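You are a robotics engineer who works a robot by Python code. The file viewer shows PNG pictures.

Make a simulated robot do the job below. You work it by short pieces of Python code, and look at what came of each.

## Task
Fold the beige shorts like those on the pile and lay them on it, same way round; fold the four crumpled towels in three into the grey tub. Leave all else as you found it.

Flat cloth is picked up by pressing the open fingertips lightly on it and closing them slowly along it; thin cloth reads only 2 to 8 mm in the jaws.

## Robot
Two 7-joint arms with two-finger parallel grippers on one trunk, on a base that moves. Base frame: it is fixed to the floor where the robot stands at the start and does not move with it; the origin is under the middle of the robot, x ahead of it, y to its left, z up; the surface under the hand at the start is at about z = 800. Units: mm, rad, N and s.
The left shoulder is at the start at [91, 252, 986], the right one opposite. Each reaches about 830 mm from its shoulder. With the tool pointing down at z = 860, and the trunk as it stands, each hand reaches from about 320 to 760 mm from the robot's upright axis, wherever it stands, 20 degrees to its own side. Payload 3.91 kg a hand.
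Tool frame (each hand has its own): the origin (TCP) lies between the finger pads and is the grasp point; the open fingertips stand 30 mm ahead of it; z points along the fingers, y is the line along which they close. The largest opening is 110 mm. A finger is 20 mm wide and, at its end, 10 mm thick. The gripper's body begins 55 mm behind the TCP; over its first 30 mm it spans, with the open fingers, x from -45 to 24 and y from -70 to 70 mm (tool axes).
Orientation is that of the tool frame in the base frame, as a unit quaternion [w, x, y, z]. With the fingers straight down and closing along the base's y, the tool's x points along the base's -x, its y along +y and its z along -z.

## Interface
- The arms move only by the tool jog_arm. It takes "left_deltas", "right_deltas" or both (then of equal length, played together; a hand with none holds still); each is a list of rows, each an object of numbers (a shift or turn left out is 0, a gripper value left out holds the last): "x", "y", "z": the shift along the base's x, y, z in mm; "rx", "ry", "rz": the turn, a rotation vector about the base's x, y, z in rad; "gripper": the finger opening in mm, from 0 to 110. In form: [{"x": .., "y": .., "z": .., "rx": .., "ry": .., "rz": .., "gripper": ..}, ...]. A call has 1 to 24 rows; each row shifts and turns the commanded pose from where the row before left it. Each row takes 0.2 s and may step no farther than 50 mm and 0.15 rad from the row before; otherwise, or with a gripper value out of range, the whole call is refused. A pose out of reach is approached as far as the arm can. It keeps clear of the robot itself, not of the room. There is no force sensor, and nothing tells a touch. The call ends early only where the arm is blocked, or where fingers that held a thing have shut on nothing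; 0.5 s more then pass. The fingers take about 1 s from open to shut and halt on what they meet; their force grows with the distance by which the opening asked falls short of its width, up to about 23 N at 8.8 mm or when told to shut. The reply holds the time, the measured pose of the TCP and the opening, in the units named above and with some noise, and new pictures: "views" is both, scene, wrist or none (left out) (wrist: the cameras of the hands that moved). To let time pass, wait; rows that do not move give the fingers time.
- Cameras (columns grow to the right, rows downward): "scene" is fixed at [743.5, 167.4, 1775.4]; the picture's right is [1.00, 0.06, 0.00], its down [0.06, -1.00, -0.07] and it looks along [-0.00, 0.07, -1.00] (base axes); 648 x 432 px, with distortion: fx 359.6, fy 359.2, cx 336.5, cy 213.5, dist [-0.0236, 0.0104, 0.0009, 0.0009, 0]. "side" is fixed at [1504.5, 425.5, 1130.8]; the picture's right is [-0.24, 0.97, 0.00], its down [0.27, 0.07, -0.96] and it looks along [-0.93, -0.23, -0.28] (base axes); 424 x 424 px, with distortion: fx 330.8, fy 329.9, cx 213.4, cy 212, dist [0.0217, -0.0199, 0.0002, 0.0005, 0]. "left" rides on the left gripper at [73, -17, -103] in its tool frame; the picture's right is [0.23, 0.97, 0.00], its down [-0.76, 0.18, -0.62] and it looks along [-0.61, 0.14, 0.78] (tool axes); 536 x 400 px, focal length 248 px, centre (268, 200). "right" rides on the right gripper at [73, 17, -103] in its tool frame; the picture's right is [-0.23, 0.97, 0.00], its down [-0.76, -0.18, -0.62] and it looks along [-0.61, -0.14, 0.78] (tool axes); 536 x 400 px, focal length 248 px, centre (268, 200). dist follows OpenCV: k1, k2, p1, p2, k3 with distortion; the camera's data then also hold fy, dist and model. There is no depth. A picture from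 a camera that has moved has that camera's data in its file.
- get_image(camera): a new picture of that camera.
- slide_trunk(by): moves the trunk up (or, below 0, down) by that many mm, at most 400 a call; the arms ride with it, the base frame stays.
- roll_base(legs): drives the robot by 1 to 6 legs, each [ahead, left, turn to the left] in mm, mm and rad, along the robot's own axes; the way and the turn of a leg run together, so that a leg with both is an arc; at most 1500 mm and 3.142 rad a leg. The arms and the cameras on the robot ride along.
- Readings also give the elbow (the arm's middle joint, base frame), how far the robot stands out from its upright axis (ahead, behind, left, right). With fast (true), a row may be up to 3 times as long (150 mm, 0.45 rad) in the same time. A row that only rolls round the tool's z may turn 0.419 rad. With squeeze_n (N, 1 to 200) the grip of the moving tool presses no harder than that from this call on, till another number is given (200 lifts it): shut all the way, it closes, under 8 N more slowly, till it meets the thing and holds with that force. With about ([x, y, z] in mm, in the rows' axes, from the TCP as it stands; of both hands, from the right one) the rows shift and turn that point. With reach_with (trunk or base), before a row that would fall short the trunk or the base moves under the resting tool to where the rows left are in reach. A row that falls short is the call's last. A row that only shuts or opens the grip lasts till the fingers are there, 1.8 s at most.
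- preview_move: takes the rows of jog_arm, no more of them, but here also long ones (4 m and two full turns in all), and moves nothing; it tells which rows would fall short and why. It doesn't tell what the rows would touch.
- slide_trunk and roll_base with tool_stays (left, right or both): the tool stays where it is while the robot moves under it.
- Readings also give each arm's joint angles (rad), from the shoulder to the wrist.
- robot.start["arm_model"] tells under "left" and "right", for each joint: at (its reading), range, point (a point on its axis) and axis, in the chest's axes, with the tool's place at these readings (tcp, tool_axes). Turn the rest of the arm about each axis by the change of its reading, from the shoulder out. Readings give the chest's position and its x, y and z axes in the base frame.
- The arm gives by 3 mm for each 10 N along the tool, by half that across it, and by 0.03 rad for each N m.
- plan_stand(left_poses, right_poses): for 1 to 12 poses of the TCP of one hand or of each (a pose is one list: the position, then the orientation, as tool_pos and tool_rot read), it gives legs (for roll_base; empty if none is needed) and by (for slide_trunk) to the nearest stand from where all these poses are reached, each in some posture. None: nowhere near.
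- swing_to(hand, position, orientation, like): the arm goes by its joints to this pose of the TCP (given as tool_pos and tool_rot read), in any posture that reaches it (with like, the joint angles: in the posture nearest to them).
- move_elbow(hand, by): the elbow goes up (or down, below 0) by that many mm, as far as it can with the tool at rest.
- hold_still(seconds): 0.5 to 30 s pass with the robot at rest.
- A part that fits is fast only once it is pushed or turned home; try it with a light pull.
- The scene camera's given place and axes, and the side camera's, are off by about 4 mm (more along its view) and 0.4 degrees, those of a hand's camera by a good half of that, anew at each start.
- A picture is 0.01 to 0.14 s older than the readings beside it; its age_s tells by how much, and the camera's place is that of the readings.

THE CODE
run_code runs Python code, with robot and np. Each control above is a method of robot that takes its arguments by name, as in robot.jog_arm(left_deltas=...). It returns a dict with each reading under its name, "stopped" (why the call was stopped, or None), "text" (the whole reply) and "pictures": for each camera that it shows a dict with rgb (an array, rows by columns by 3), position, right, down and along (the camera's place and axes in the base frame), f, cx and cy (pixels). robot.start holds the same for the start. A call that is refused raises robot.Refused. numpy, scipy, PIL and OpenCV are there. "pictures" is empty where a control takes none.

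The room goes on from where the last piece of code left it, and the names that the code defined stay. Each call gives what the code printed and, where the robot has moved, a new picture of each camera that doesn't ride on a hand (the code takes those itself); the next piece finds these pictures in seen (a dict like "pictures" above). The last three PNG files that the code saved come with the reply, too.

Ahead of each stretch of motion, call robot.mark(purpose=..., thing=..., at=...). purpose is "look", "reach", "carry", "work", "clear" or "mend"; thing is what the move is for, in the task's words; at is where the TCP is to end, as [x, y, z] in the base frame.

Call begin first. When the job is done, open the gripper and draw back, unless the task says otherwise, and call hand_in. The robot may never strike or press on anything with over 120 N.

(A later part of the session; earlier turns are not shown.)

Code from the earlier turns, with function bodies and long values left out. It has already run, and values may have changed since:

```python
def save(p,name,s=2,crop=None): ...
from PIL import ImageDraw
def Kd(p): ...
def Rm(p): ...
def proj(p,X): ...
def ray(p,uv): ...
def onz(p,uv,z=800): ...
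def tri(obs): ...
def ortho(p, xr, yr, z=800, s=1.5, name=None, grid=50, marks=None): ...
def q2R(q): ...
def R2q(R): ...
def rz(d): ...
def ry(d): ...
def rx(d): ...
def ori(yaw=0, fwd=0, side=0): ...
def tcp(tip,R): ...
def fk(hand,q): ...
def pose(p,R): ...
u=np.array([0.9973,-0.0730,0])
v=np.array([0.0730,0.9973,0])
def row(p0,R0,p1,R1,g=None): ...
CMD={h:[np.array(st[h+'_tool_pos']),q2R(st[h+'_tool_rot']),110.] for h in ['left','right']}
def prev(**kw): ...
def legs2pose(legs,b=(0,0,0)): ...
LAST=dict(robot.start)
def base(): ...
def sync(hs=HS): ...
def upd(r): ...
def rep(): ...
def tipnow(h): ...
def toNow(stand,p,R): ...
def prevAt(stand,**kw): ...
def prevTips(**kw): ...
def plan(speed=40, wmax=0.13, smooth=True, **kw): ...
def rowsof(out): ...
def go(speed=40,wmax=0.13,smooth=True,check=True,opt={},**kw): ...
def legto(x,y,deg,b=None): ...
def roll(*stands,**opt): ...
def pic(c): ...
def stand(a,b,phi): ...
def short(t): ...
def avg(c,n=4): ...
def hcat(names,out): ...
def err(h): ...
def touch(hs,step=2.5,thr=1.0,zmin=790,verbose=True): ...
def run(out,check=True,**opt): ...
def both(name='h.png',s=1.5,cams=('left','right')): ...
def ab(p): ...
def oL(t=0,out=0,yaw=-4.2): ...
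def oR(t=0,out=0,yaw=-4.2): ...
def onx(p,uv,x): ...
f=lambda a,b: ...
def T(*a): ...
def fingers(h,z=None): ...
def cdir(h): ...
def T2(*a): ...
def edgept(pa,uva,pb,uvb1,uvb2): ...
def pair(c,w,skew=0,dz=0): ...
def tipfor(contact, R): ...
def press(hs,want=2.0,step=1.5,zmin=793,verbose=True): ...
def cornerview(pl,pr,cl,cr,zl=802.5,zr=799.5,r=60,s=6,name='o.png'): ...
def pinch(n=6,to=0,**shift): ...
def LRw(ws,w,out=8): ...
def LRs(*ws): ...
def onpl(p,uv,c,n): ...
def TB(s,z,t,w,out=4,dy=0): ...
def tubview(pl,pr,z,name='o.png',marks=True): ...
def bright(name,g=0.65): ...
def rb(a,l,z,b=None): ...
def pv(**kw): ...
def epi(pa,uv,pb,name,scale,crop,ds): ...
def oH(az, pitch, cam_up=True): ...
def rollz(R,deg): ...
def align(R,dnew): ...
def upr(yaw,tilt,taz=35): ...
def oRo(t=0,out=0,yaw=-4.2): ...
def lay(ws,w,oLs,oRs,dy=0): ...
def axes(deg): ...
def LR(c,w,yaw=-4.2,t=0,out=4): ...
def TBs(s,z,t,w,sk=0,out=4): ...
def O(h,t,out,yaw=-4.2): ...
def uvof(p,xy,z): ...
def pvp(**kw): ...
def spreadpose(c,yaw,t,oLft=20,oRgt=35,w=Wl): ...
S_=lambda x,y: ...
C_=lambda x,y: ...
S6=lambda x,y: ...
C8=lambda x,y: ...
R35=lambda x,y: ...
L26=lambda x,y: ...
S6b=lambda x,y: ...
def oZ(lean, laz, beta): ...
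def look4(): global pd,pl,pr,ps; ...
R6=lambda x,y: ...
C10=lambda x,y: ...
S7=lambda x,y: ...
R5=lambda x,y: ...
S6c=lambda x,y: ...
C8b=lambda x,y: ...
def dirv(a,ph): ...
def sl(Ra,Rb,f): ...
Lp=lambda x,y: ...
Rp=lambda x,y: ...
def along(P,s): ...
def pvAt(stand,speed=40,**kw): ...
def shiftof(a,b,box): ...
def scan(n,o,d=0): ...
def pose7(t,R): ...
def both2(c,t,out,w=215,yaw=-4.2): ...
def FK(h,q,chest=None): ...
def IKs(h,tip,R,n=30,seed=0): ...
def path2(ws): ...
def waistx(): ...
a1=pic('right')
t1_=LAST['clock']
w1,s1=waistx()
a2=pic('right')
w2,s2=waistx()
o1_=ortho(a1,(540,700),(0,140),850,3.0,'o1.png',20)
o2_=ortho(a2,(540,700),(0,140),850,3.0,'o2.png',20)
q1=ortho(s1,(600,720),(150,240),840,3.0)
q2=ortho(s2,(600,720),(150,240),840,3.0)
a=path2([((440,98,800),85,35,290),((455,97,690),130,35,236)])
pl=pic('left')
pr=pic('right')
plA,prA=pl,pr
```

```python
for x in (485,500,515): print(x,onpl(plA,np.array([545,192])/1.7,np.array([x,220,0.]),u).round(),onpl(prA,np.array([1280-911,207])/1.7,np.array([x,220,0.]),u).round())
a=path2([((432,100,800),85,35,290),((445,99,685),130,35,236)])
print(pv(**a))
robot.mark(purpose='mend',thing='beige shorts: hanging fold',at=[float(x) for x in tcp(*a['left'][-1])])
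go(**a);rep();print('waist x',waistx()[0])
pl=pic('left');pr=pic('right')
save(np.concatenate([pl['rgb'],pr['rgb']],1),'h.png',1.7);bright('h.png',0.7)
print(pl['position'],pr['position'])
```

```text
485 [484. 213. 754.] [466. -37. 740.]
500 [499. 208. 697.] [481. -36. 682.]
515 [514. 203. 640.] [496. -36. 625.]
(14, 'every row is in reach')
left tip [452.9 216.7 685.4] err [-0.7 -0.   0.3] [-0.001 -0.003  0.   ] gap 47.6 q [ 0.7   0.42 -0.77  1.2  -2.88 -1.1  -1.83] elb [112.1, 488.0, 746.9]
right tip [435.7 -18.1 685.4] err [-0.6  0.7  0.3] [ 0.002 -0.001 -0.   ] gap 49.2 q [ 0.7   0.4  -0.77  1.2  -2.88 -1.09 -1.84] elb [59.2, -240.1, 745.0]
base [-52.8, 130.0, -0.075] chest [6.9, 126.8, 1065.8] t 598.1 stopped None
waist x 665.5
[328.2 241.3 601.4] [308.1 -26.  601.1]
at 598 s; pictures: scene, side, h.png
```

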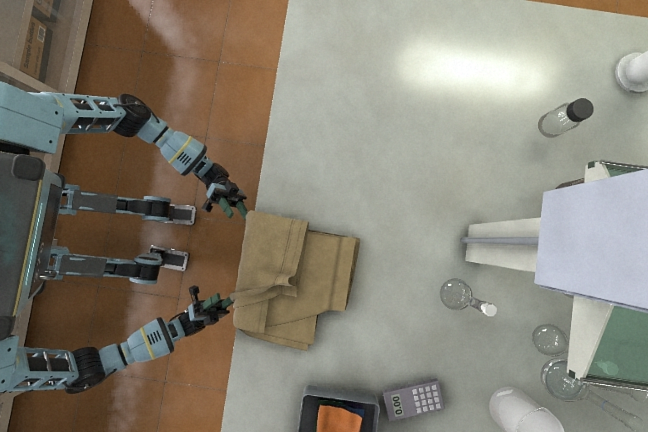

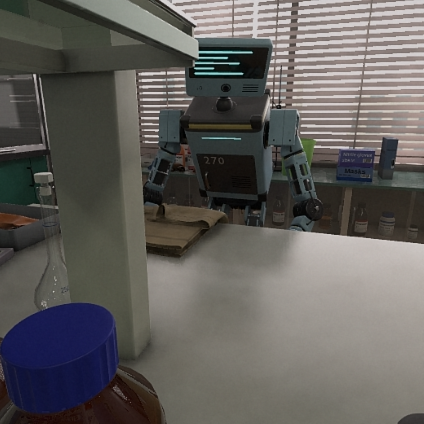

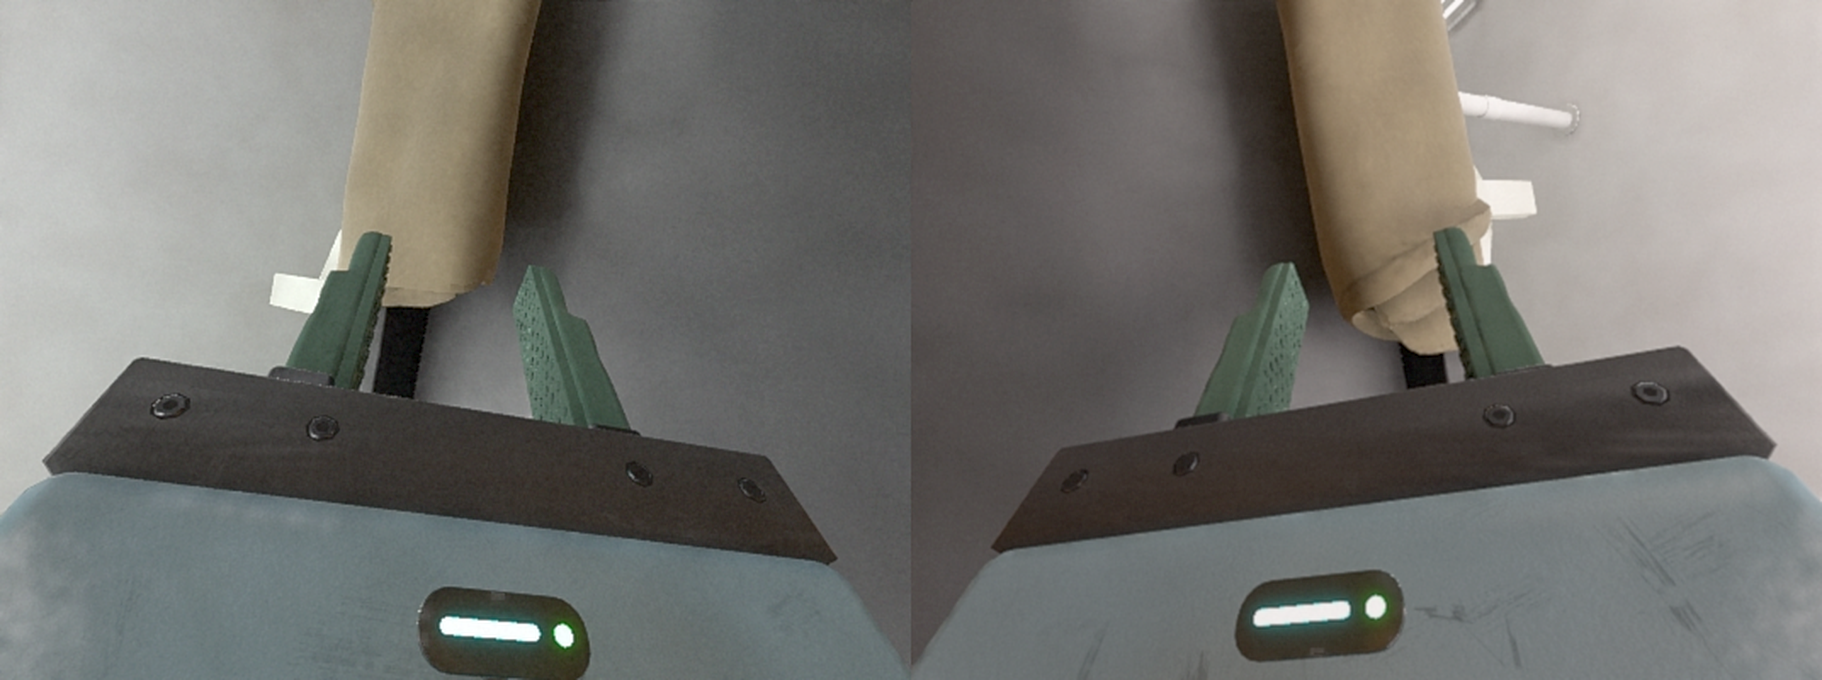

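```python
def line(p,uv):
    o=np.array(p['position']);r=ray(p,np.array(uv,float)/1.7)[0];return o,r
def sz(X): return np.array([X@u,X[2]])
def cross(a,b):
    (o1,r1),(o2,r2)=a,b;t=np.linalg.solve(np.stack([sz(r1),-sz(r2)],1),sz(o2)-sz(o1));return (o1+r1*t[0]).round(1),(o2+r2*t[1]).round(1),sz(o1+r1*t[0]).round(1)
print('L fold',cross(line(plA,(550,170)),line(pl,(503,240))),cross(line(plA,(545,192)),line(pl,(493,283))))
print('L mid',cross(line(plA,(585,20)),line(pl,(535,40))))
print('R fold',cross(line(prA,(1268-911,175)),line(pr,(1318-911,240))),cross(line(prA,(1280-911,207)),line(pr,(1345-911,317))))
print('R mid',cross(line(prA,(1238-911,20)),line(pr,(1284-911,40))))
print('slab top L',cross(line(plA,(453,300)),line(pl,(380,350))),'bottom',cross(line(plA,(461,300)),line(pl,(421,350))))
print('slab top R',cross(line(prA,(1378-911,300)),line(pr,(1446-911,370))),'bottom',cross(line(prA,(1371-911,300)),line(pr,(1404-911,370))))
save(pl,'a.png',5,(170,100,340,240));save(pr,'b.png',5,(200,100,370,240));hcat(['a.png','b.png'],'c.png');bright('c.png',0.65)
for out_ in (35,):
    ws=[((492,95,715),130,out_,225),((492,95,765),130,out_,225),((465,97,820),105,out_,225),((480,95,920),72,out_,225),((560,88,1030),55,out_,225),((680,78,1115),50,out_,225)]
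    a=path2(ws);print(pv(speed=25,**a))
```

```text
L fold (array([498.9, 189.1, 695.2]), array([498.8, 188.3, 695.2]), array([483.7, 695.2])) (array([499.5, 208. , 695.7]), array([499.5, 208.7, 695.7]), array([482.9, 695.7]))
L mid (array([492.6,  75.5, 699.7]), array([494. ,  94.8, 699.7]), array([485.8, 699.7]))
R fold (array([478.2,  -7.6, 691. ]), array([478.7,   0. , 691. ]), array([477.4, 691. ])) (array([477.1, -36.6, 697.8]), array([477.2, -35.9, 697.8]), array([478.5, 697.8]))
R mid (array([495.3, 108.5, 698. ]), array([494.2,  93.9, 698. ]), array([486., 698.]))
slab top L (array([535.7, 306. , 782.8]), array([531.9, 254.3, 782.8]), array([511.9, 782.8])) bottom (array([540.7, 310.2, 754.4]), array([536.2, 248.2, 754.4]), array([516.6, 754.4]))
slab top R (array([ 506.6, -128.3,  785.1]), array([509.9, -83.5, 785.1]), array([514.6, 785.1])) bottom (array([ 512.5, -134. ,  756.5]), array([516.6, -77.5, 756.5]), array([520.9, 756.5]))
(24, 'every row is in reach')
at 598 s; pictures: scene, side, c.png
```

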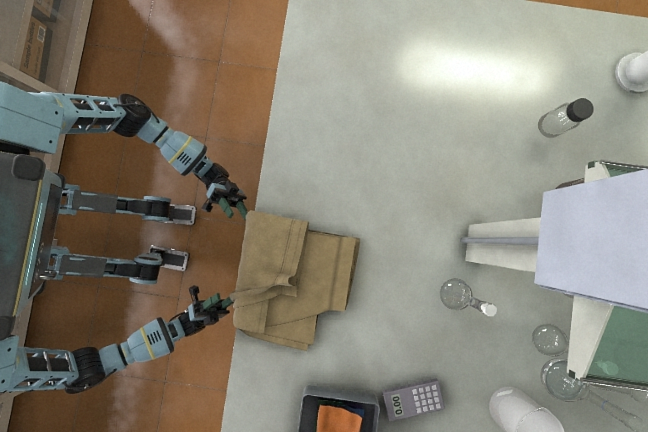

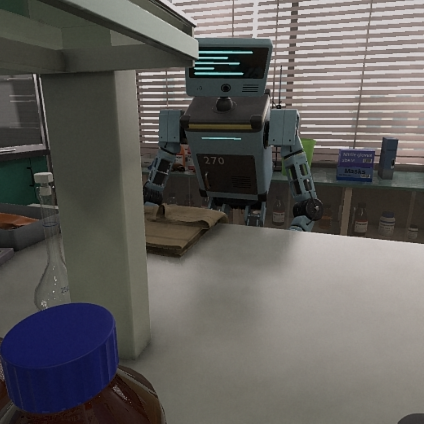

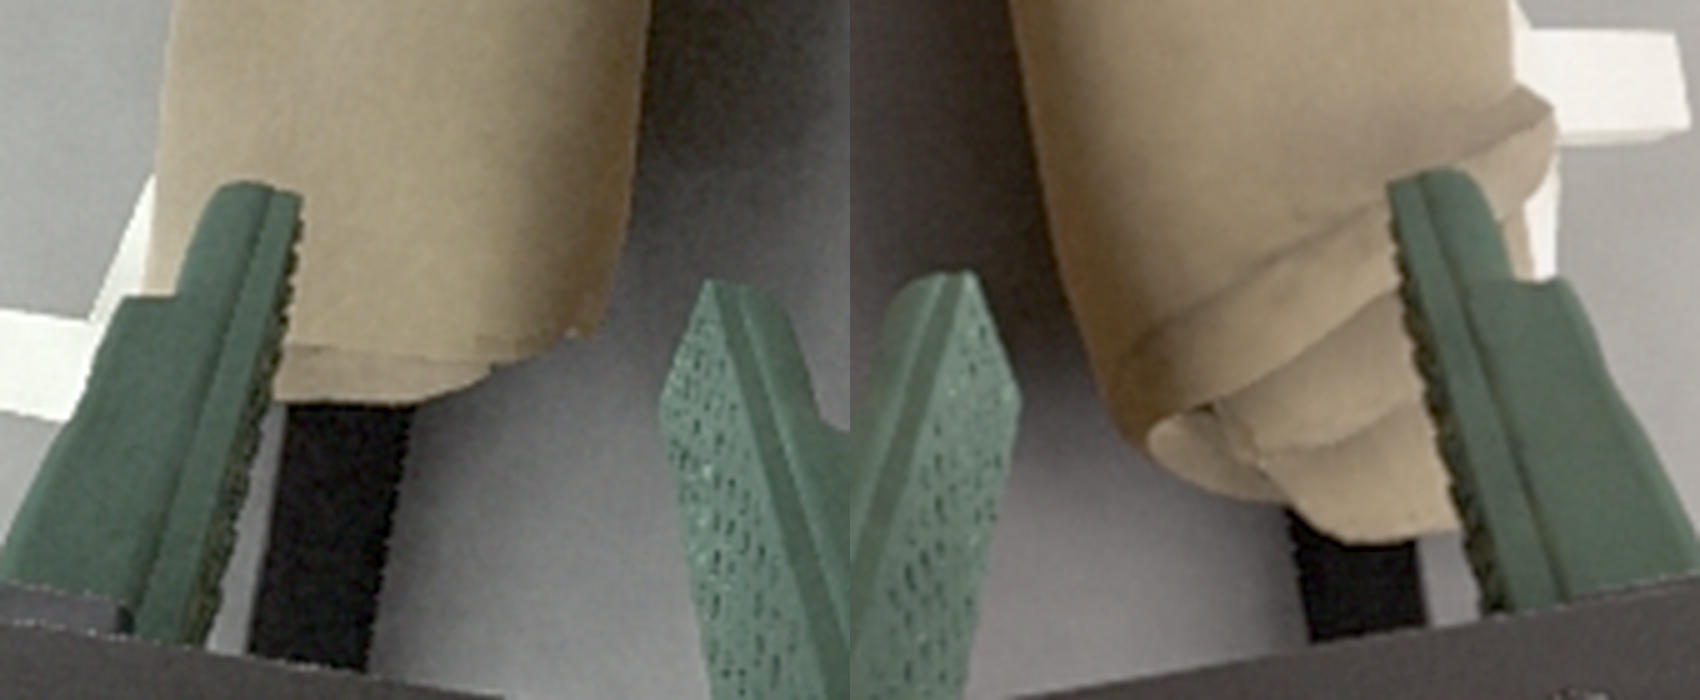

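```python
def sp(s,y,z): return np.array([(s-u[1]*y)/u[0],y,z])
TG=132;RLg=oL(TG,35);RRg=oR(TG,35)
LW=[(sp(478,190,688),RLg,56),(sp(490,182,727),RLg,56)];RW=[(sp(473,-20,686),RRg,56),(sp(485,-12,725),RRg,56)]
print(pv(speed=[20,12],left=LW,right=RW))
robot.mark(purpose='mend',thing='beige shorts: hanging fold',at=[float(x) for x in tcp(*LW[-1][:2])])
go(speed=[20,12],left=LW,right=RW);rep()
pl0,pr0=pl,pr;pl=pic('left');pr=pic('right');print('waist x',waistx()[0])
save(pl,'a.png',3.5,(140,40,390,260));save(pr,'b.png',3.5,(150,40,400,260));hcat(['a.png','b.png'],'c.png');bright('c.png',0.65)
```

```text
(6, 'every row is in reach')
left tip [503.8 181.9 726.3] err [-0.8  0.  -0.7] [ 0.001  0.001 -0.004] gap 54.4 q [ 0.95  0.44 -1.06  1.19 -2.57 -1.07 -1.99] elb [181.0, 486.9, 771.0]
right tip [484.7 -11.8 725.3] err [-0.8  0.3  0.2] [ 0.005  0.001 -0.001] gap 54.4 q [ 0.93  0.46 -1.03  1.2  -2.59 -1.08 -1.96] elb [118.0, -260.0, 770.2]
base [-52.7, 129.9, -0.075] chest [7.2, 126.7, 1065.7] t 599.8 stopped None
waist x 665.5
at 600 s; pictures: scene, side, c.png
```

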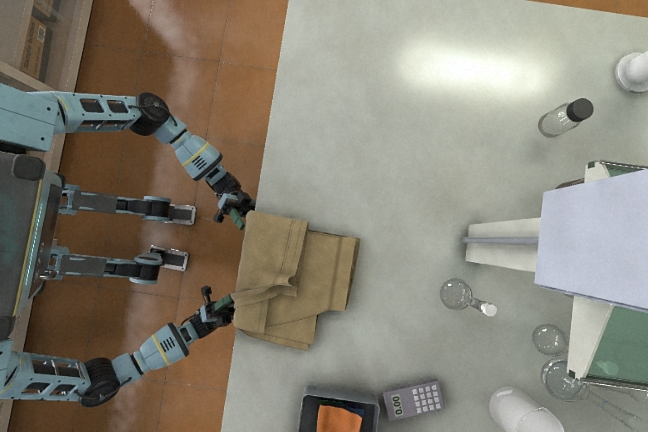

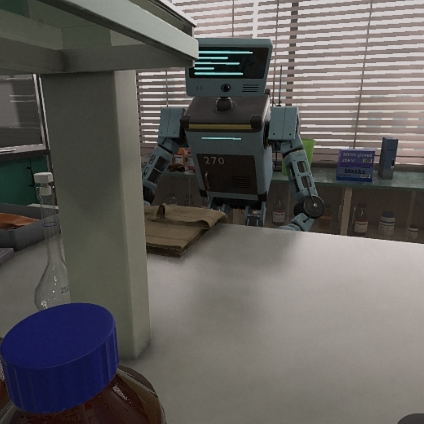

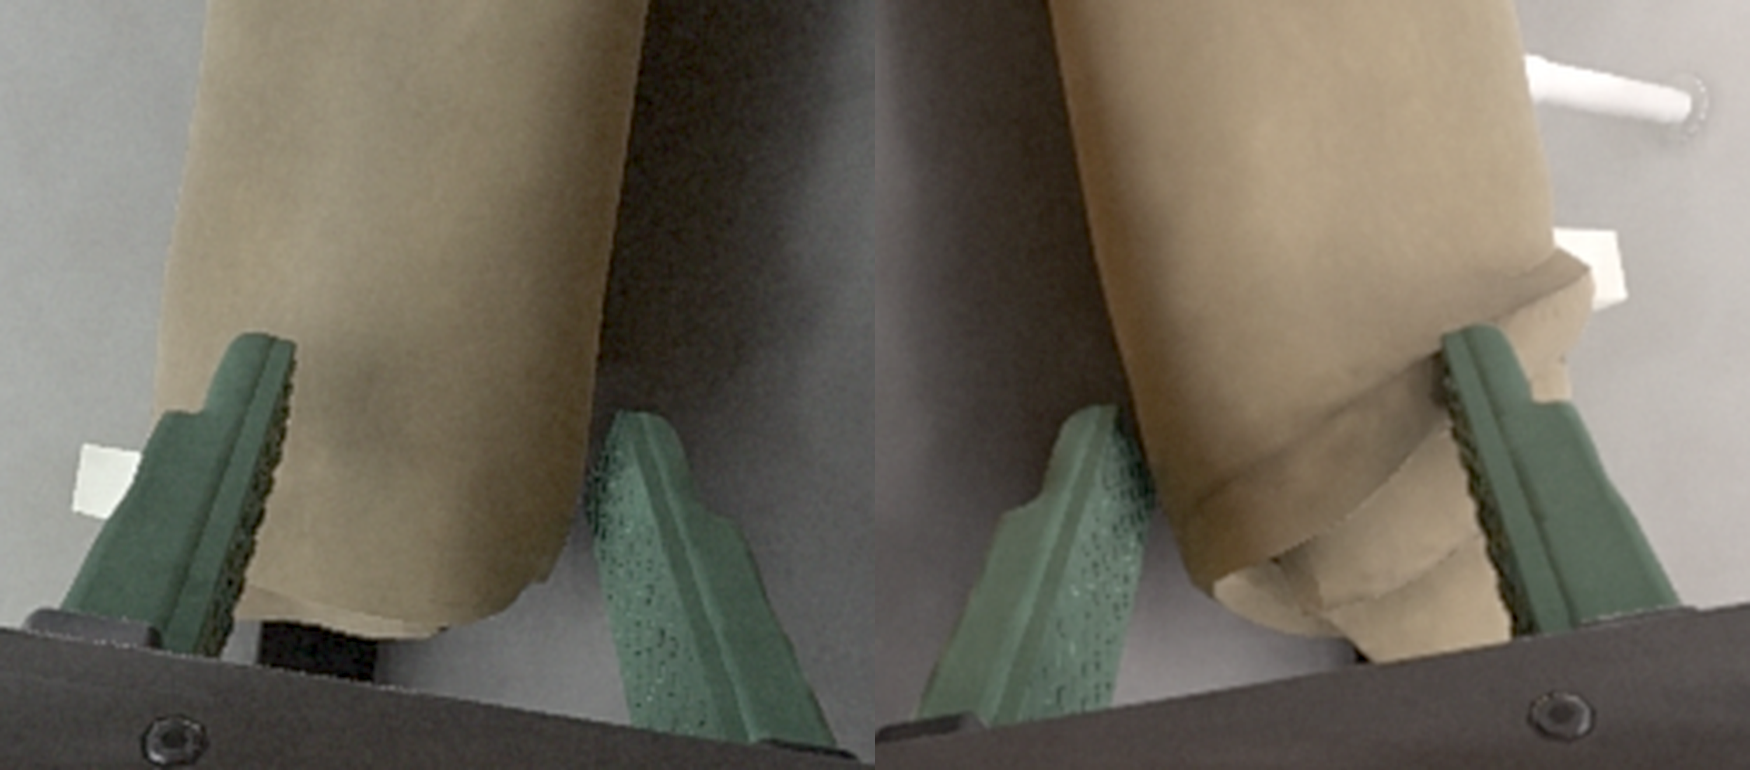

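```python
def ln(p,uv):
    o=np.array(p['position']);r=ray(p,np.array(uv,float))[0];return sz(o),sz(r)/np.linalg.norm(sz(r))
for nm,ls,h in (('L',[ln(plA,np.array([550,170])/1.7),ln(pl0,np.array([503,240])/1.7),ln(pl,np.array([590,420])/3.5+[140,40])],'left'),('R',[ln(prA,np.array([1268-911,175])/1.7),ln(pr0,np.array([1318-911,240])/1.7),ln(pr,np.array([1145-875,420])/3.5+[150,40])],'right')):
    print(nm,[(o.round(),round(np.degrees(np.arctan2(d[1],d[0])),1)) for o,d in ls])
    for r in (6,9,12,15):
        A=[];b=[]
        for o,d in ls:
            n=np.array([-d[1],d[0]]);A.append(n);b.append(n@o+r)
        A=np.array(A);b=np.array(b);c=np.linalg.lstsq(A,b,rcond=None)[0];print('  r',r,c.round(1),(A@c-b).round(1))
    print('  tips',[sz(tipnow(h)+CMD[h][1].apply([x_,y_,0])).round() for y_ in (-27,27) for x_ in (-10,10)])
print('corner L',T2((pl0,(493,283),1.7,(0,0)),(pl,(547,580),3.5,(140,40)),(plA,(545,192),1.7,(0,0))))
print('corner R',T2((pr0,(1351-911,318),1.7,(0,0)),(pr,(1215-875,590),3.5,(150,40)),(prA,(1280-911,207),1.7,(0,0))))
```

```text
L [(array([ 378., 1093.]), np.float64(-75.2)), (array([310., 601.]), np.float64(28.3)), (array([366., 639.]), np.float64(26.5))]
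  r 6 [487.4 705. ] [ 0.   0.9 -0.9]
  r 9 [489.3 709.4] [ 0.   0.8 -0.8]
  r 12 [491.2 713.8] [ 0.   0.8 -0.7]
  r 15 [493.2 718.2] [ 0.   0.7 -0.7]
  tips [array([476., 751.]), array([468., 743.]), array([512., 711.]), array([504., 703.])]
R [(array([ 375., 1094.]), np.float64(-75.8)), (array([309., 601.]), np.float64(28.1)), (array([360., 637.]), np.float64(26.5))]
  r 6 [481.  701.7] [ 0.1  1.7 -1.7]
  r 9 [483. 706.] [ 0.   1.7 -1.7]
  r 12 [484.9 710.4] [ 0.   1.6 -1.6]
  r 15 [486.9 714.8] [ 0.   1.6 -1.6]
  tips [array([507., 709.]), array([499., 701.]), array([471., 749.]), array([463., 741.])]
corner L (array([499.3, 207. , 697.3]), [(-1.4, -2.4), (1.7, 5.6), (-0.0, -0.8)])
corner R (array([476.3, -37. , 700.8]), [(0.6, 0.1), (-1.0, -0.9), (0.1, 0.3)])
at 600 s; pictures: none, as the robot has not moved
```

```python
sh_=u*2+np.array([0,0,3.])
robot.mark(purpose='mend',thing='beige shorts: hanging fold',at=[float(x) for x in CMD['left'][0]+sh_])
pinch(n=8,left=sh_,right=sh_);rep()
pl=pic('left');pr=pic('right');print('waist x',waistx()[0])
save(pl,'a.png',3.5,(140,40,390,260));save(pr,'b.png',3.5,(150,40,400,260));hcat(['a.png','b.png'],'c.png');bright('c.png',0.65)
print(np.linalg.norm(tipnow('left')-tipnow('right')),tipnow('left')-tipnow('right'))
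```

```text
left tip [505.8 181.7 729.9] err [-0.8 -0.1 -0.1] [ 0.001  0.001 -0.004] gap 10.8 q [ 0.97  0.45 -1.08  1.2  -2.54 -1.07 -2.  ] elb [185.0, 489.1, 774.1]
right tip [487.  -11.6 727.5] err [-0.5  0.6 -0.6] [ 0.003 -0.    -0.001] gap 10.8 q [ 0.95  0.48 -1.07  1.2  -2.55 -1.08 -1.99] elb [124.0, -263.0, 774.2]
base [-52.7, 130.0, -0.075] chest [7.2, 126.7, 1065.9] t 603.5 stopped None
waist x 661.5
194.9594139491606 [ 19.21387747 194.           2.        ]
at 604 s; pictures: scene, side, c.png
```

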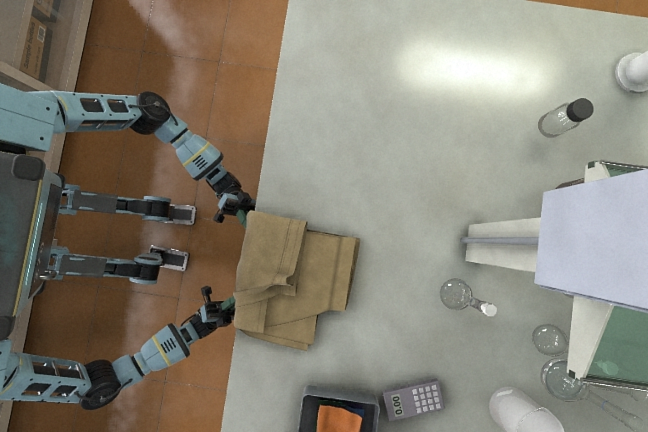

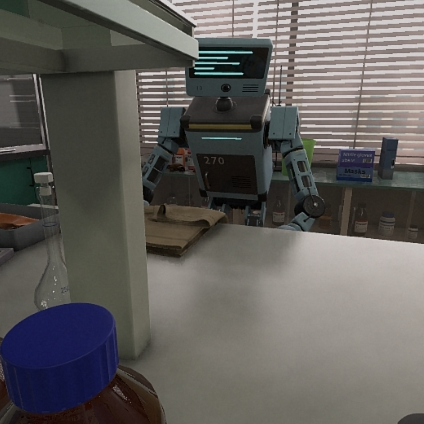

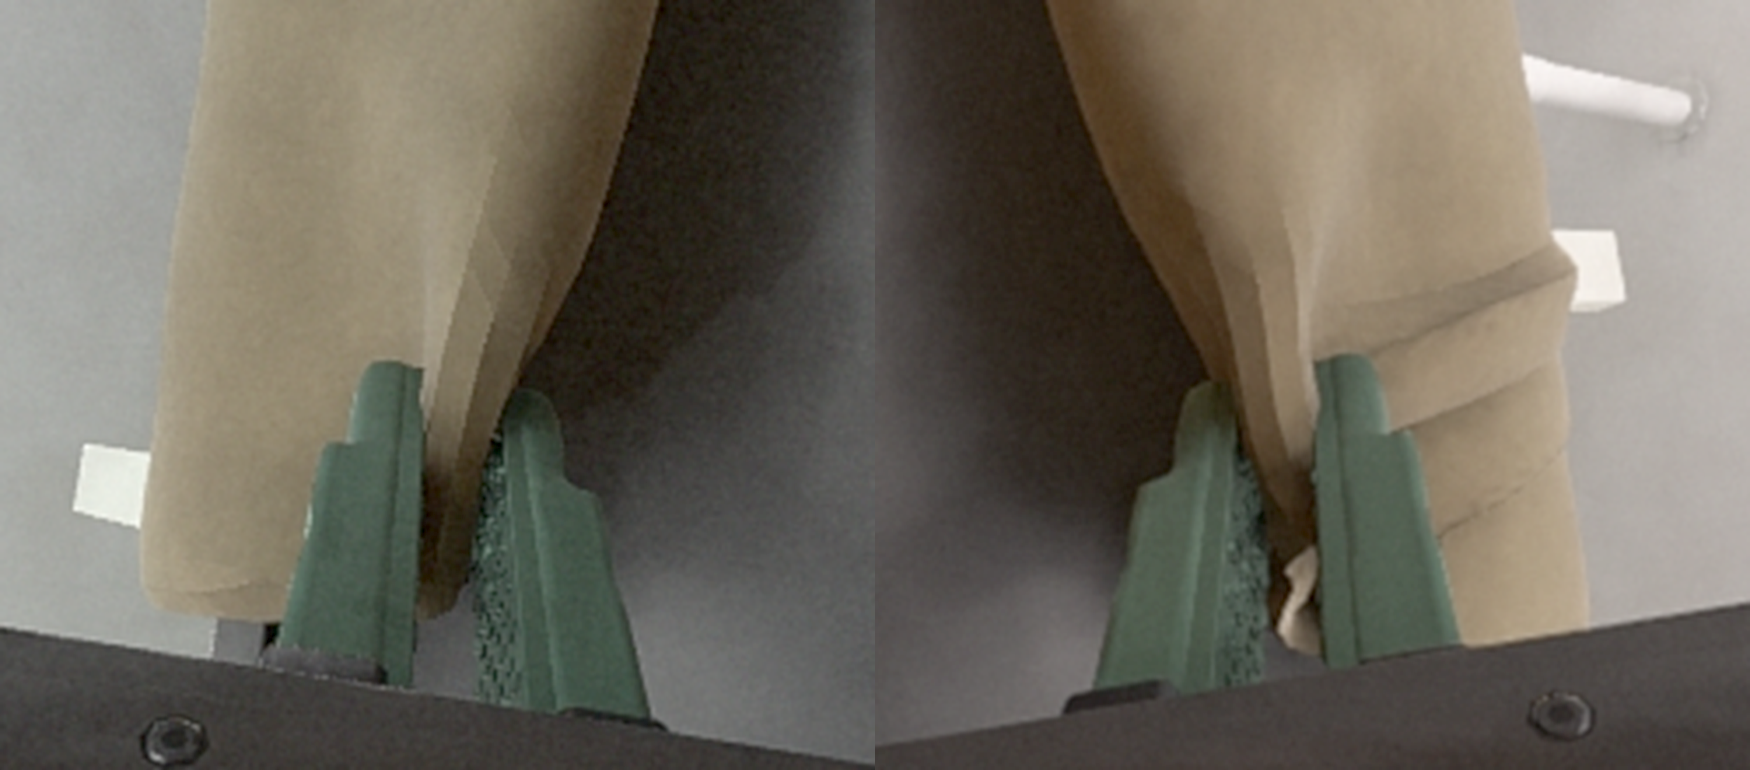

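```python
dLR=tipnow('left')-tipnow('right');cS=(tipnow('left')+tipnow('right'))/2;y0=cS[1]+(cS@u)*0.0732
def SH(s,z,t,dy=0,out=35,d=None,yaw=-4.2):
    d=dLR if d is None else d
    c=u*s+v*(cS@v+dy)+[0,0,z];return (c+d/2,oL(t,out,yaw)),(c-d/2,oR(t,out,yaw))
def SHs(*ws):
    z=[SH(*w) for w in ws];return dict(left=[a for a,b in z],right=[b for a,b in z])
print(cS@u,cS@v)
W=SHs((448,762,118),(422,835,92),(452,915,72),(545,1005,57),(650,1122,48))
print(pv(speed=24,**W),np.round([w[0] for w in W['left']]))
out=plan(speed=24,**W);print(len(out['left']))
```

```text
489.49987258 120.90853770179486
(23, 'every row is in reach') [[ 465.  185.  763.]
 [ 439.  187.  836.]
 [ 469.  185.  916.]
 [ 562.  178. 1006.]
 [ 667.  170. 1123.]]
23
at 604 s; pictures: scene, side
```

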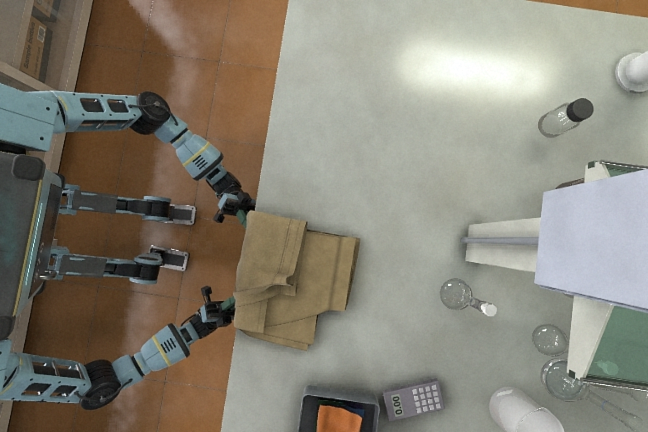

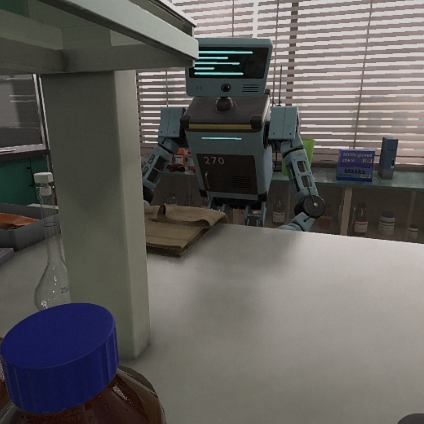

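```python
robot.mark(purpose='mend',thing='beige shorts: lift to lay them again',at=[float(x) for x in tcp(*W['left'][-1])])
run(out,True);rep()
pl=pic('left');pr=pic('right');pd=pic('side');ps=pic('scene')
save(np.concatenate([pl['rgb'],pr['rgb']],1),'h.png',1.6);bright('h.png',0.75)
save(pd,'a.png',5,(125,70,285,280));save(ps,'b.png',5,(200,160,400,370));hcat(['a.png','b.png'],'c.png');bright('c.png',0.65)
```

```text
left tip [ 665.3  170.4 1122.6] err [-1.4  0.4 -0.5] [-0.005 -0.003 -0.003] gap 10.4 q [ 1.87  0.09 -0.22  1.35 -2.36  1.63 -1.28] elb [372.1, 376.0, 994.0]
right tip [ 646.7  -23.3 1120.1] err [-0.8  0.6 -0.8] [ 0.001  0.001 -0.002] gap 10.0 q [ 1.85  0.09 -0.19  1.38 -2.38  1.66 -1.3 ] elb [329.1, -174.0, 989.0]
base [-52.7, 130.0, -0.075] chest [7.5, 126.8, 1065.5] t 609.2 stopped None
at 609 s; pictures: scene, side, h.png, c.png
```

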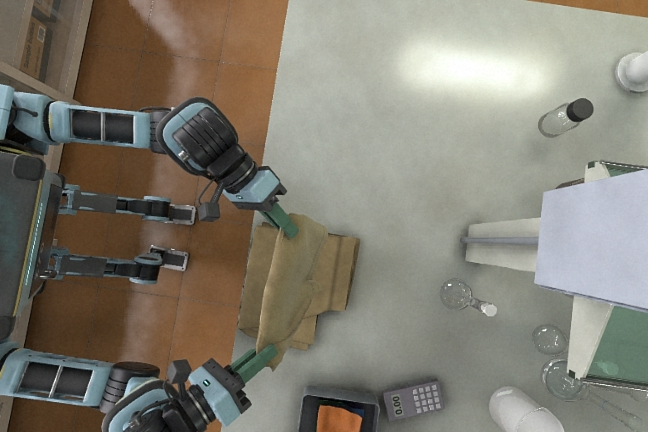

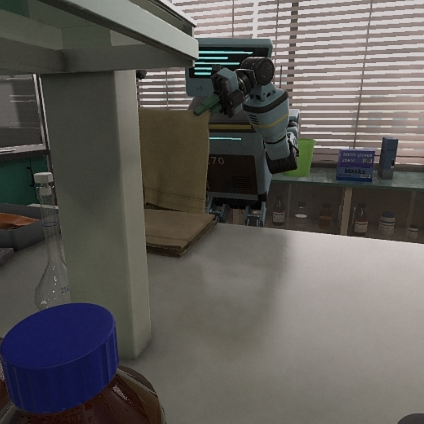

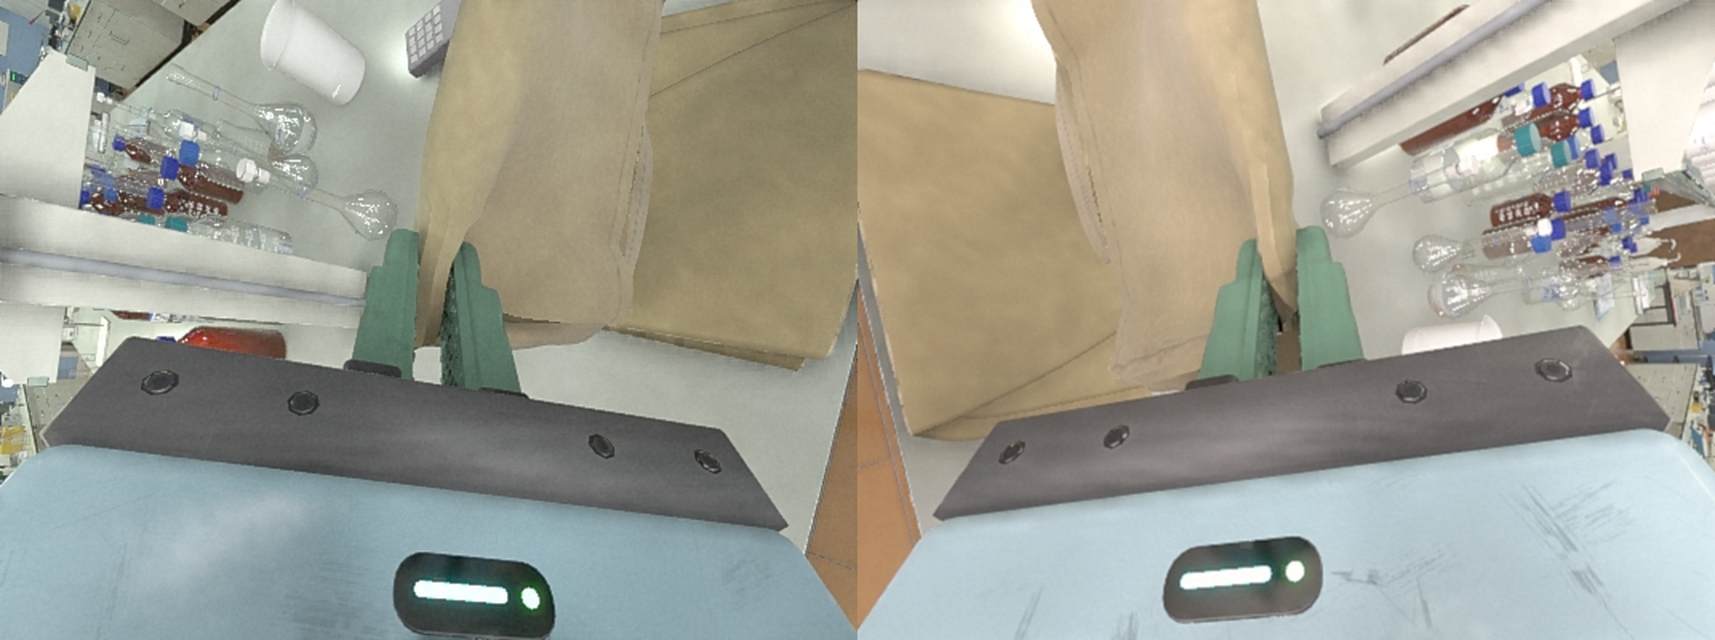

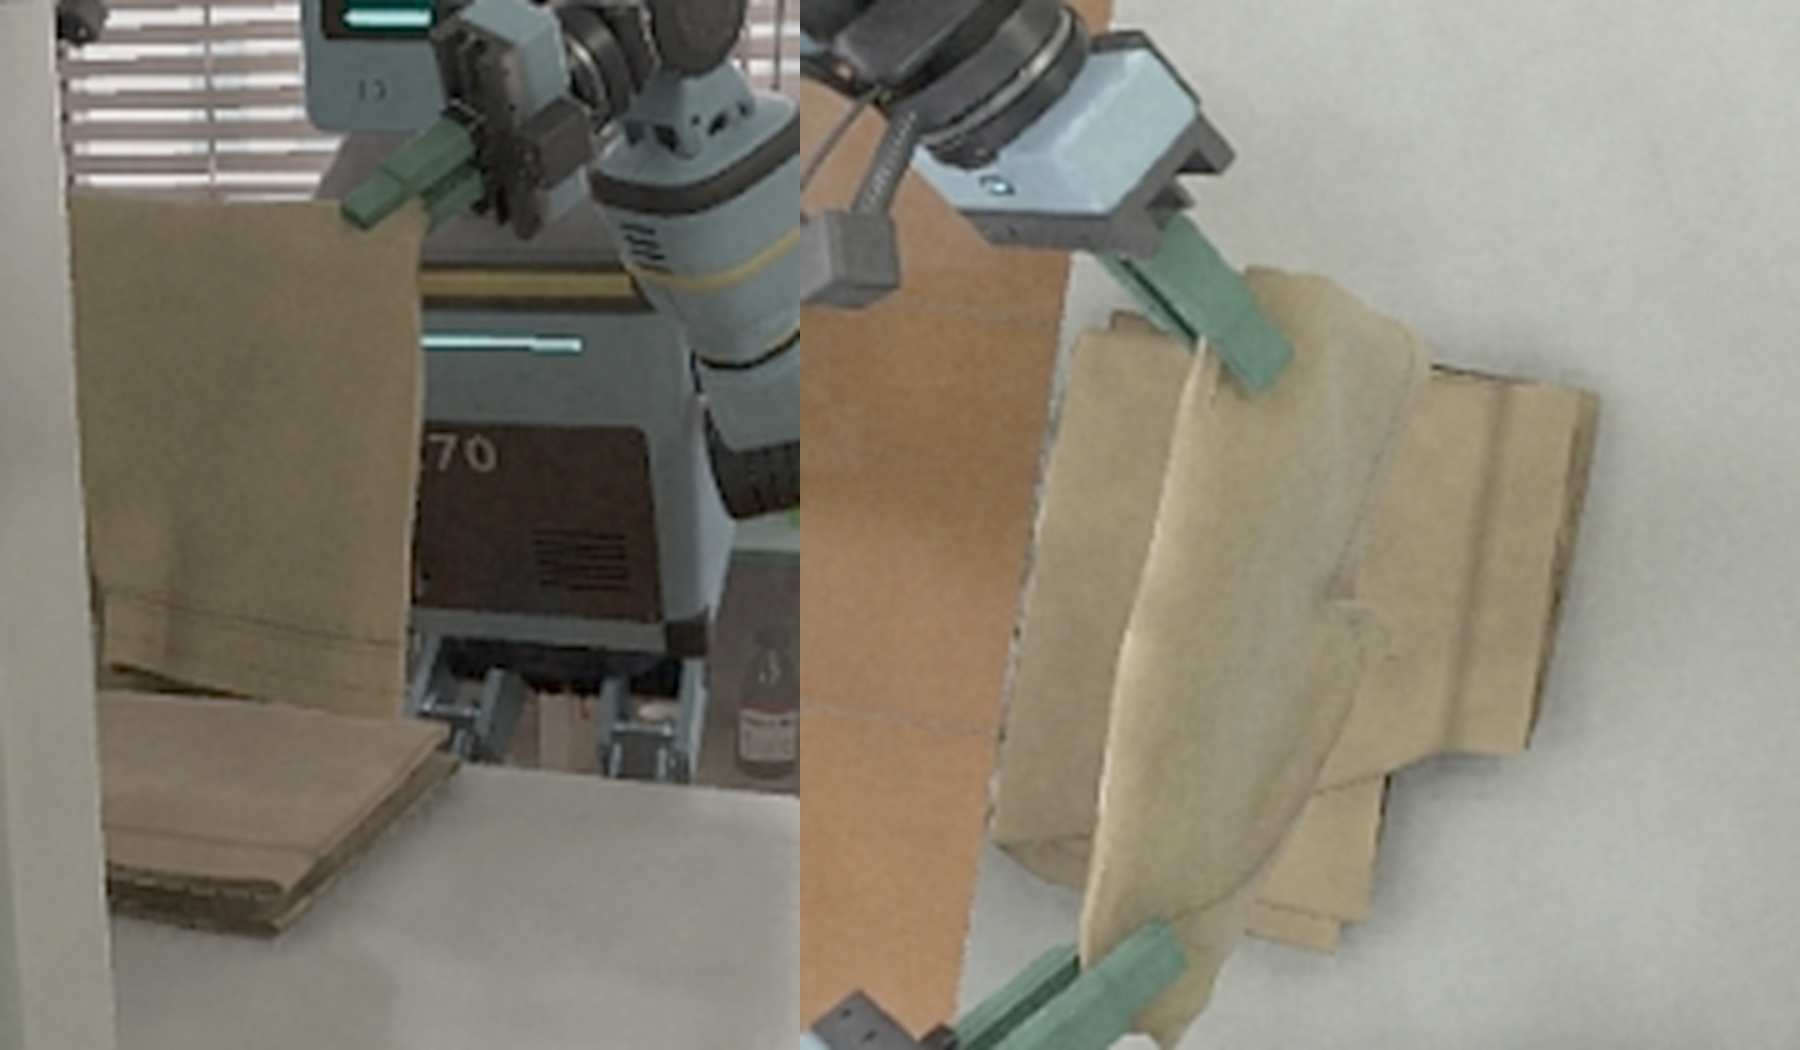

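```python
p=avg('scene'); q=avg('side')
save(p['rgb'],'a.png') if False else None
from PIL import Image
Image.fromarray(np.asarray(p['rgb']).astype(np.uint8)).resize((1296,864),Image.LANCZOS).save('a.png')
Image.fromarray(np.asarray(q['rgb']).astype(np.uint8)).resize((1060,1060),Image.LANCZOS).save('b.png')
print(CMD)
```

```text
{'left': [array([ 649.72507927,  188.63067667, 1139.44359112]), Rotation.from_matrix(array([[-0.48509887, -0.66733364,  0.56510609],
                            [-0.78573438,  0.04900592, -0.61661973],
                            [ 0.38379755, -0.74314483, -0.5481197 ]])), 0.0], 'right': [array([ 627.99073955,  -39.69148836, 1137.44359112]), Rotation.from_matrix(array([[-0.36511244,  0.66733364,  0.6491215 ],
                            [ 0.84817   , -0.04900592,  0.52745243],
                            [ 0.38379755,  0.74314483, -0.5481197 ]])), 0.0]}
at 612 s; pictures: a.png, b.png
```

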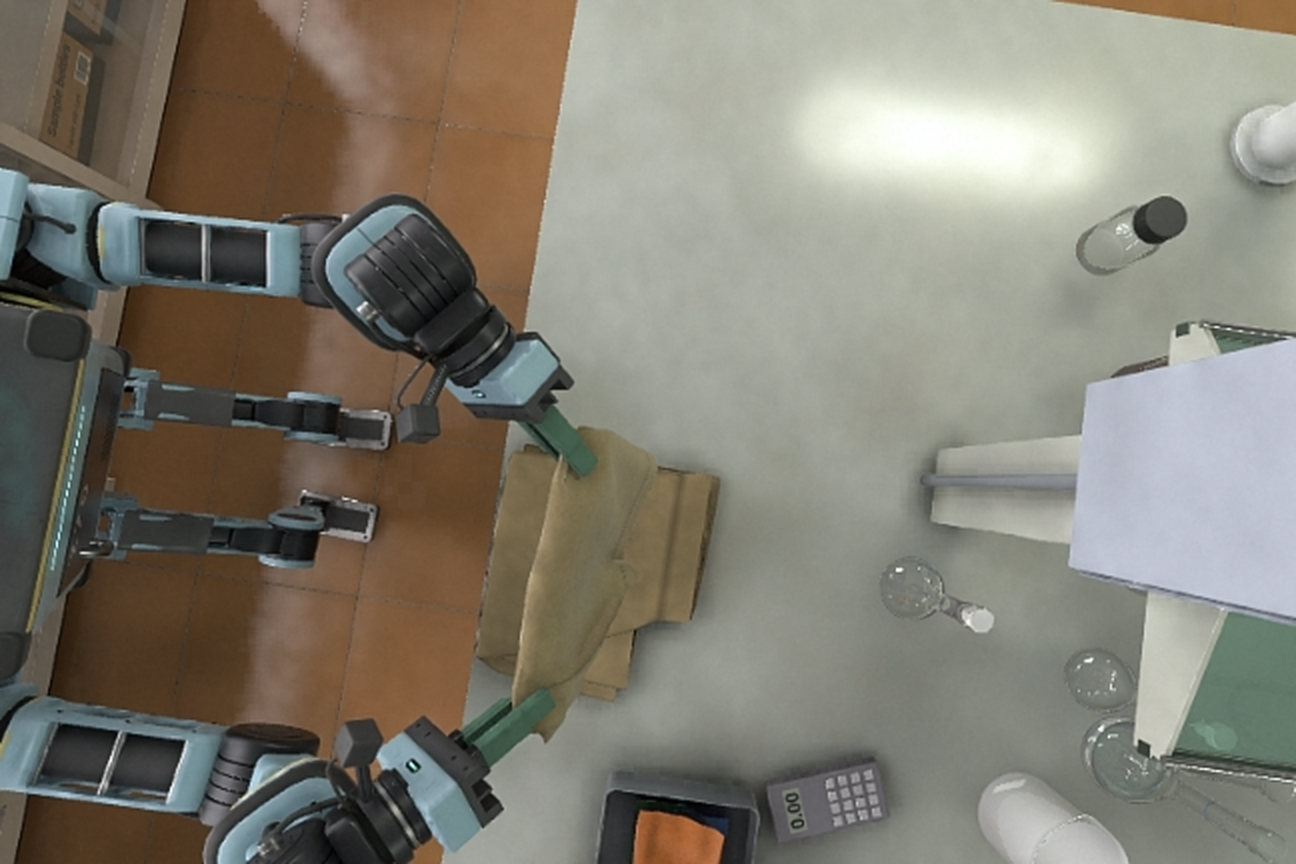

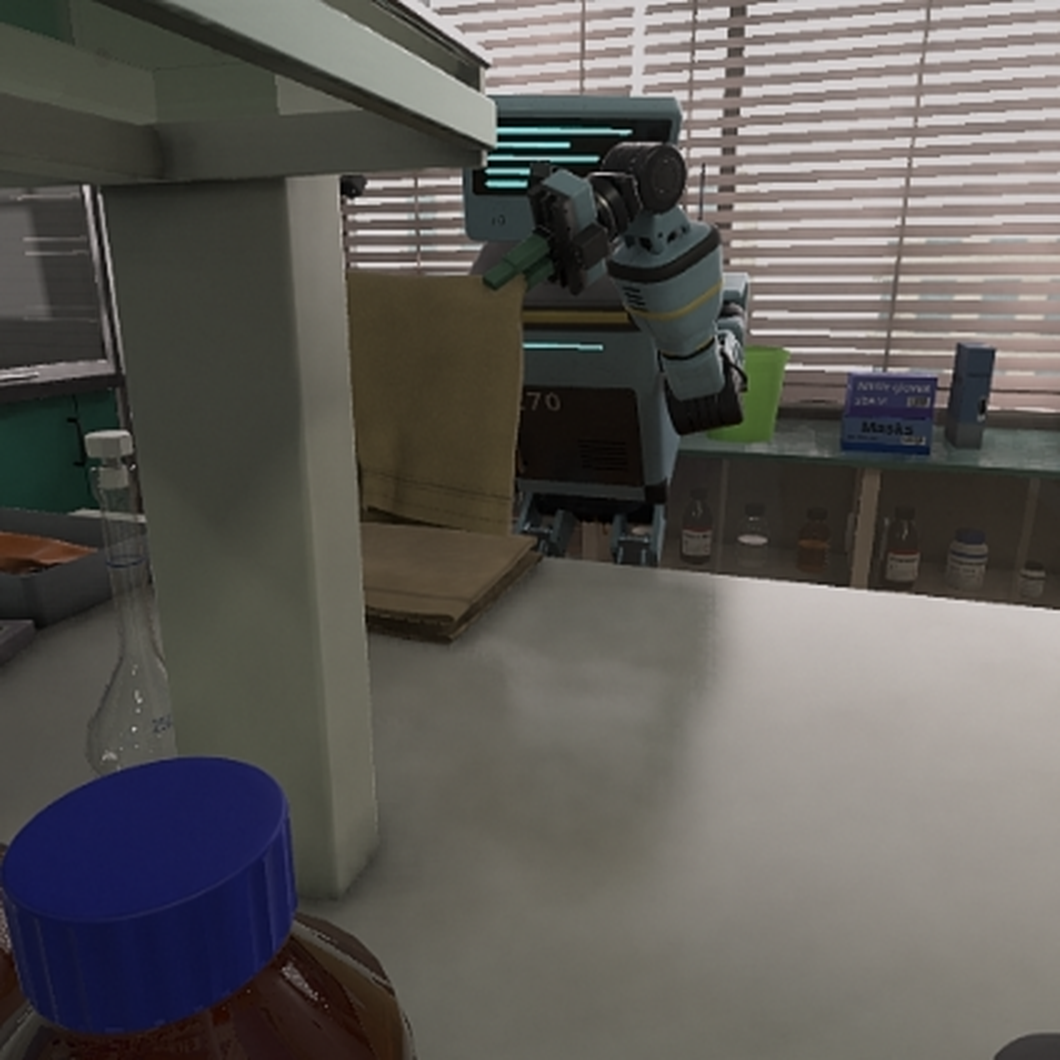

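```python
def crop(p,x0,y0,x1,y1,k,name,g=1.0,step=10):
    im=np.clip(np.asarray(p['rgb']).astype(float)*g,0,255).astype(np.uint8)
    I=Image.fromarray(im[y0:y1,x0:x1]).resize(((x1-x0)*k,(y1-y0)*k),Image.BICUBIC);D=ImageDraw.Draw(I,'RGBA')
    for x in range(-(-x0//step)*step,x1,step): D.line([((x-x0+.5)*k,0),((x-x0+.5)*k,6)],fill='yellow');D.text(((x-x0+.5)*k+2,6),str(x),fill='yellow')
    for y in range(-(-y0//step)*step,y1,step): D.line([(0,(y-y0+.5)*k),(6,(y-y0+.5)*k)],fill='yellow');D.text((8,(y-y0+.5)*k-5),str(y),fill='yellow')
    I.save(name);return I
crop(p,225,195,375,385,6,'a.png',1.3)
crop(q,125,90,235,265,6,'b.png',1.7)
L=pic('left');R=pic('right')
Image.fromarray(np.clip(np.hstack([L['rgb'],R['rgb']]).astype(float)*1.3,0,255).astype(np.uint8)).resize((1608,600)).save('c.png')
```

```text
at 612 s; pictures: a.png, b.png, c.png
```

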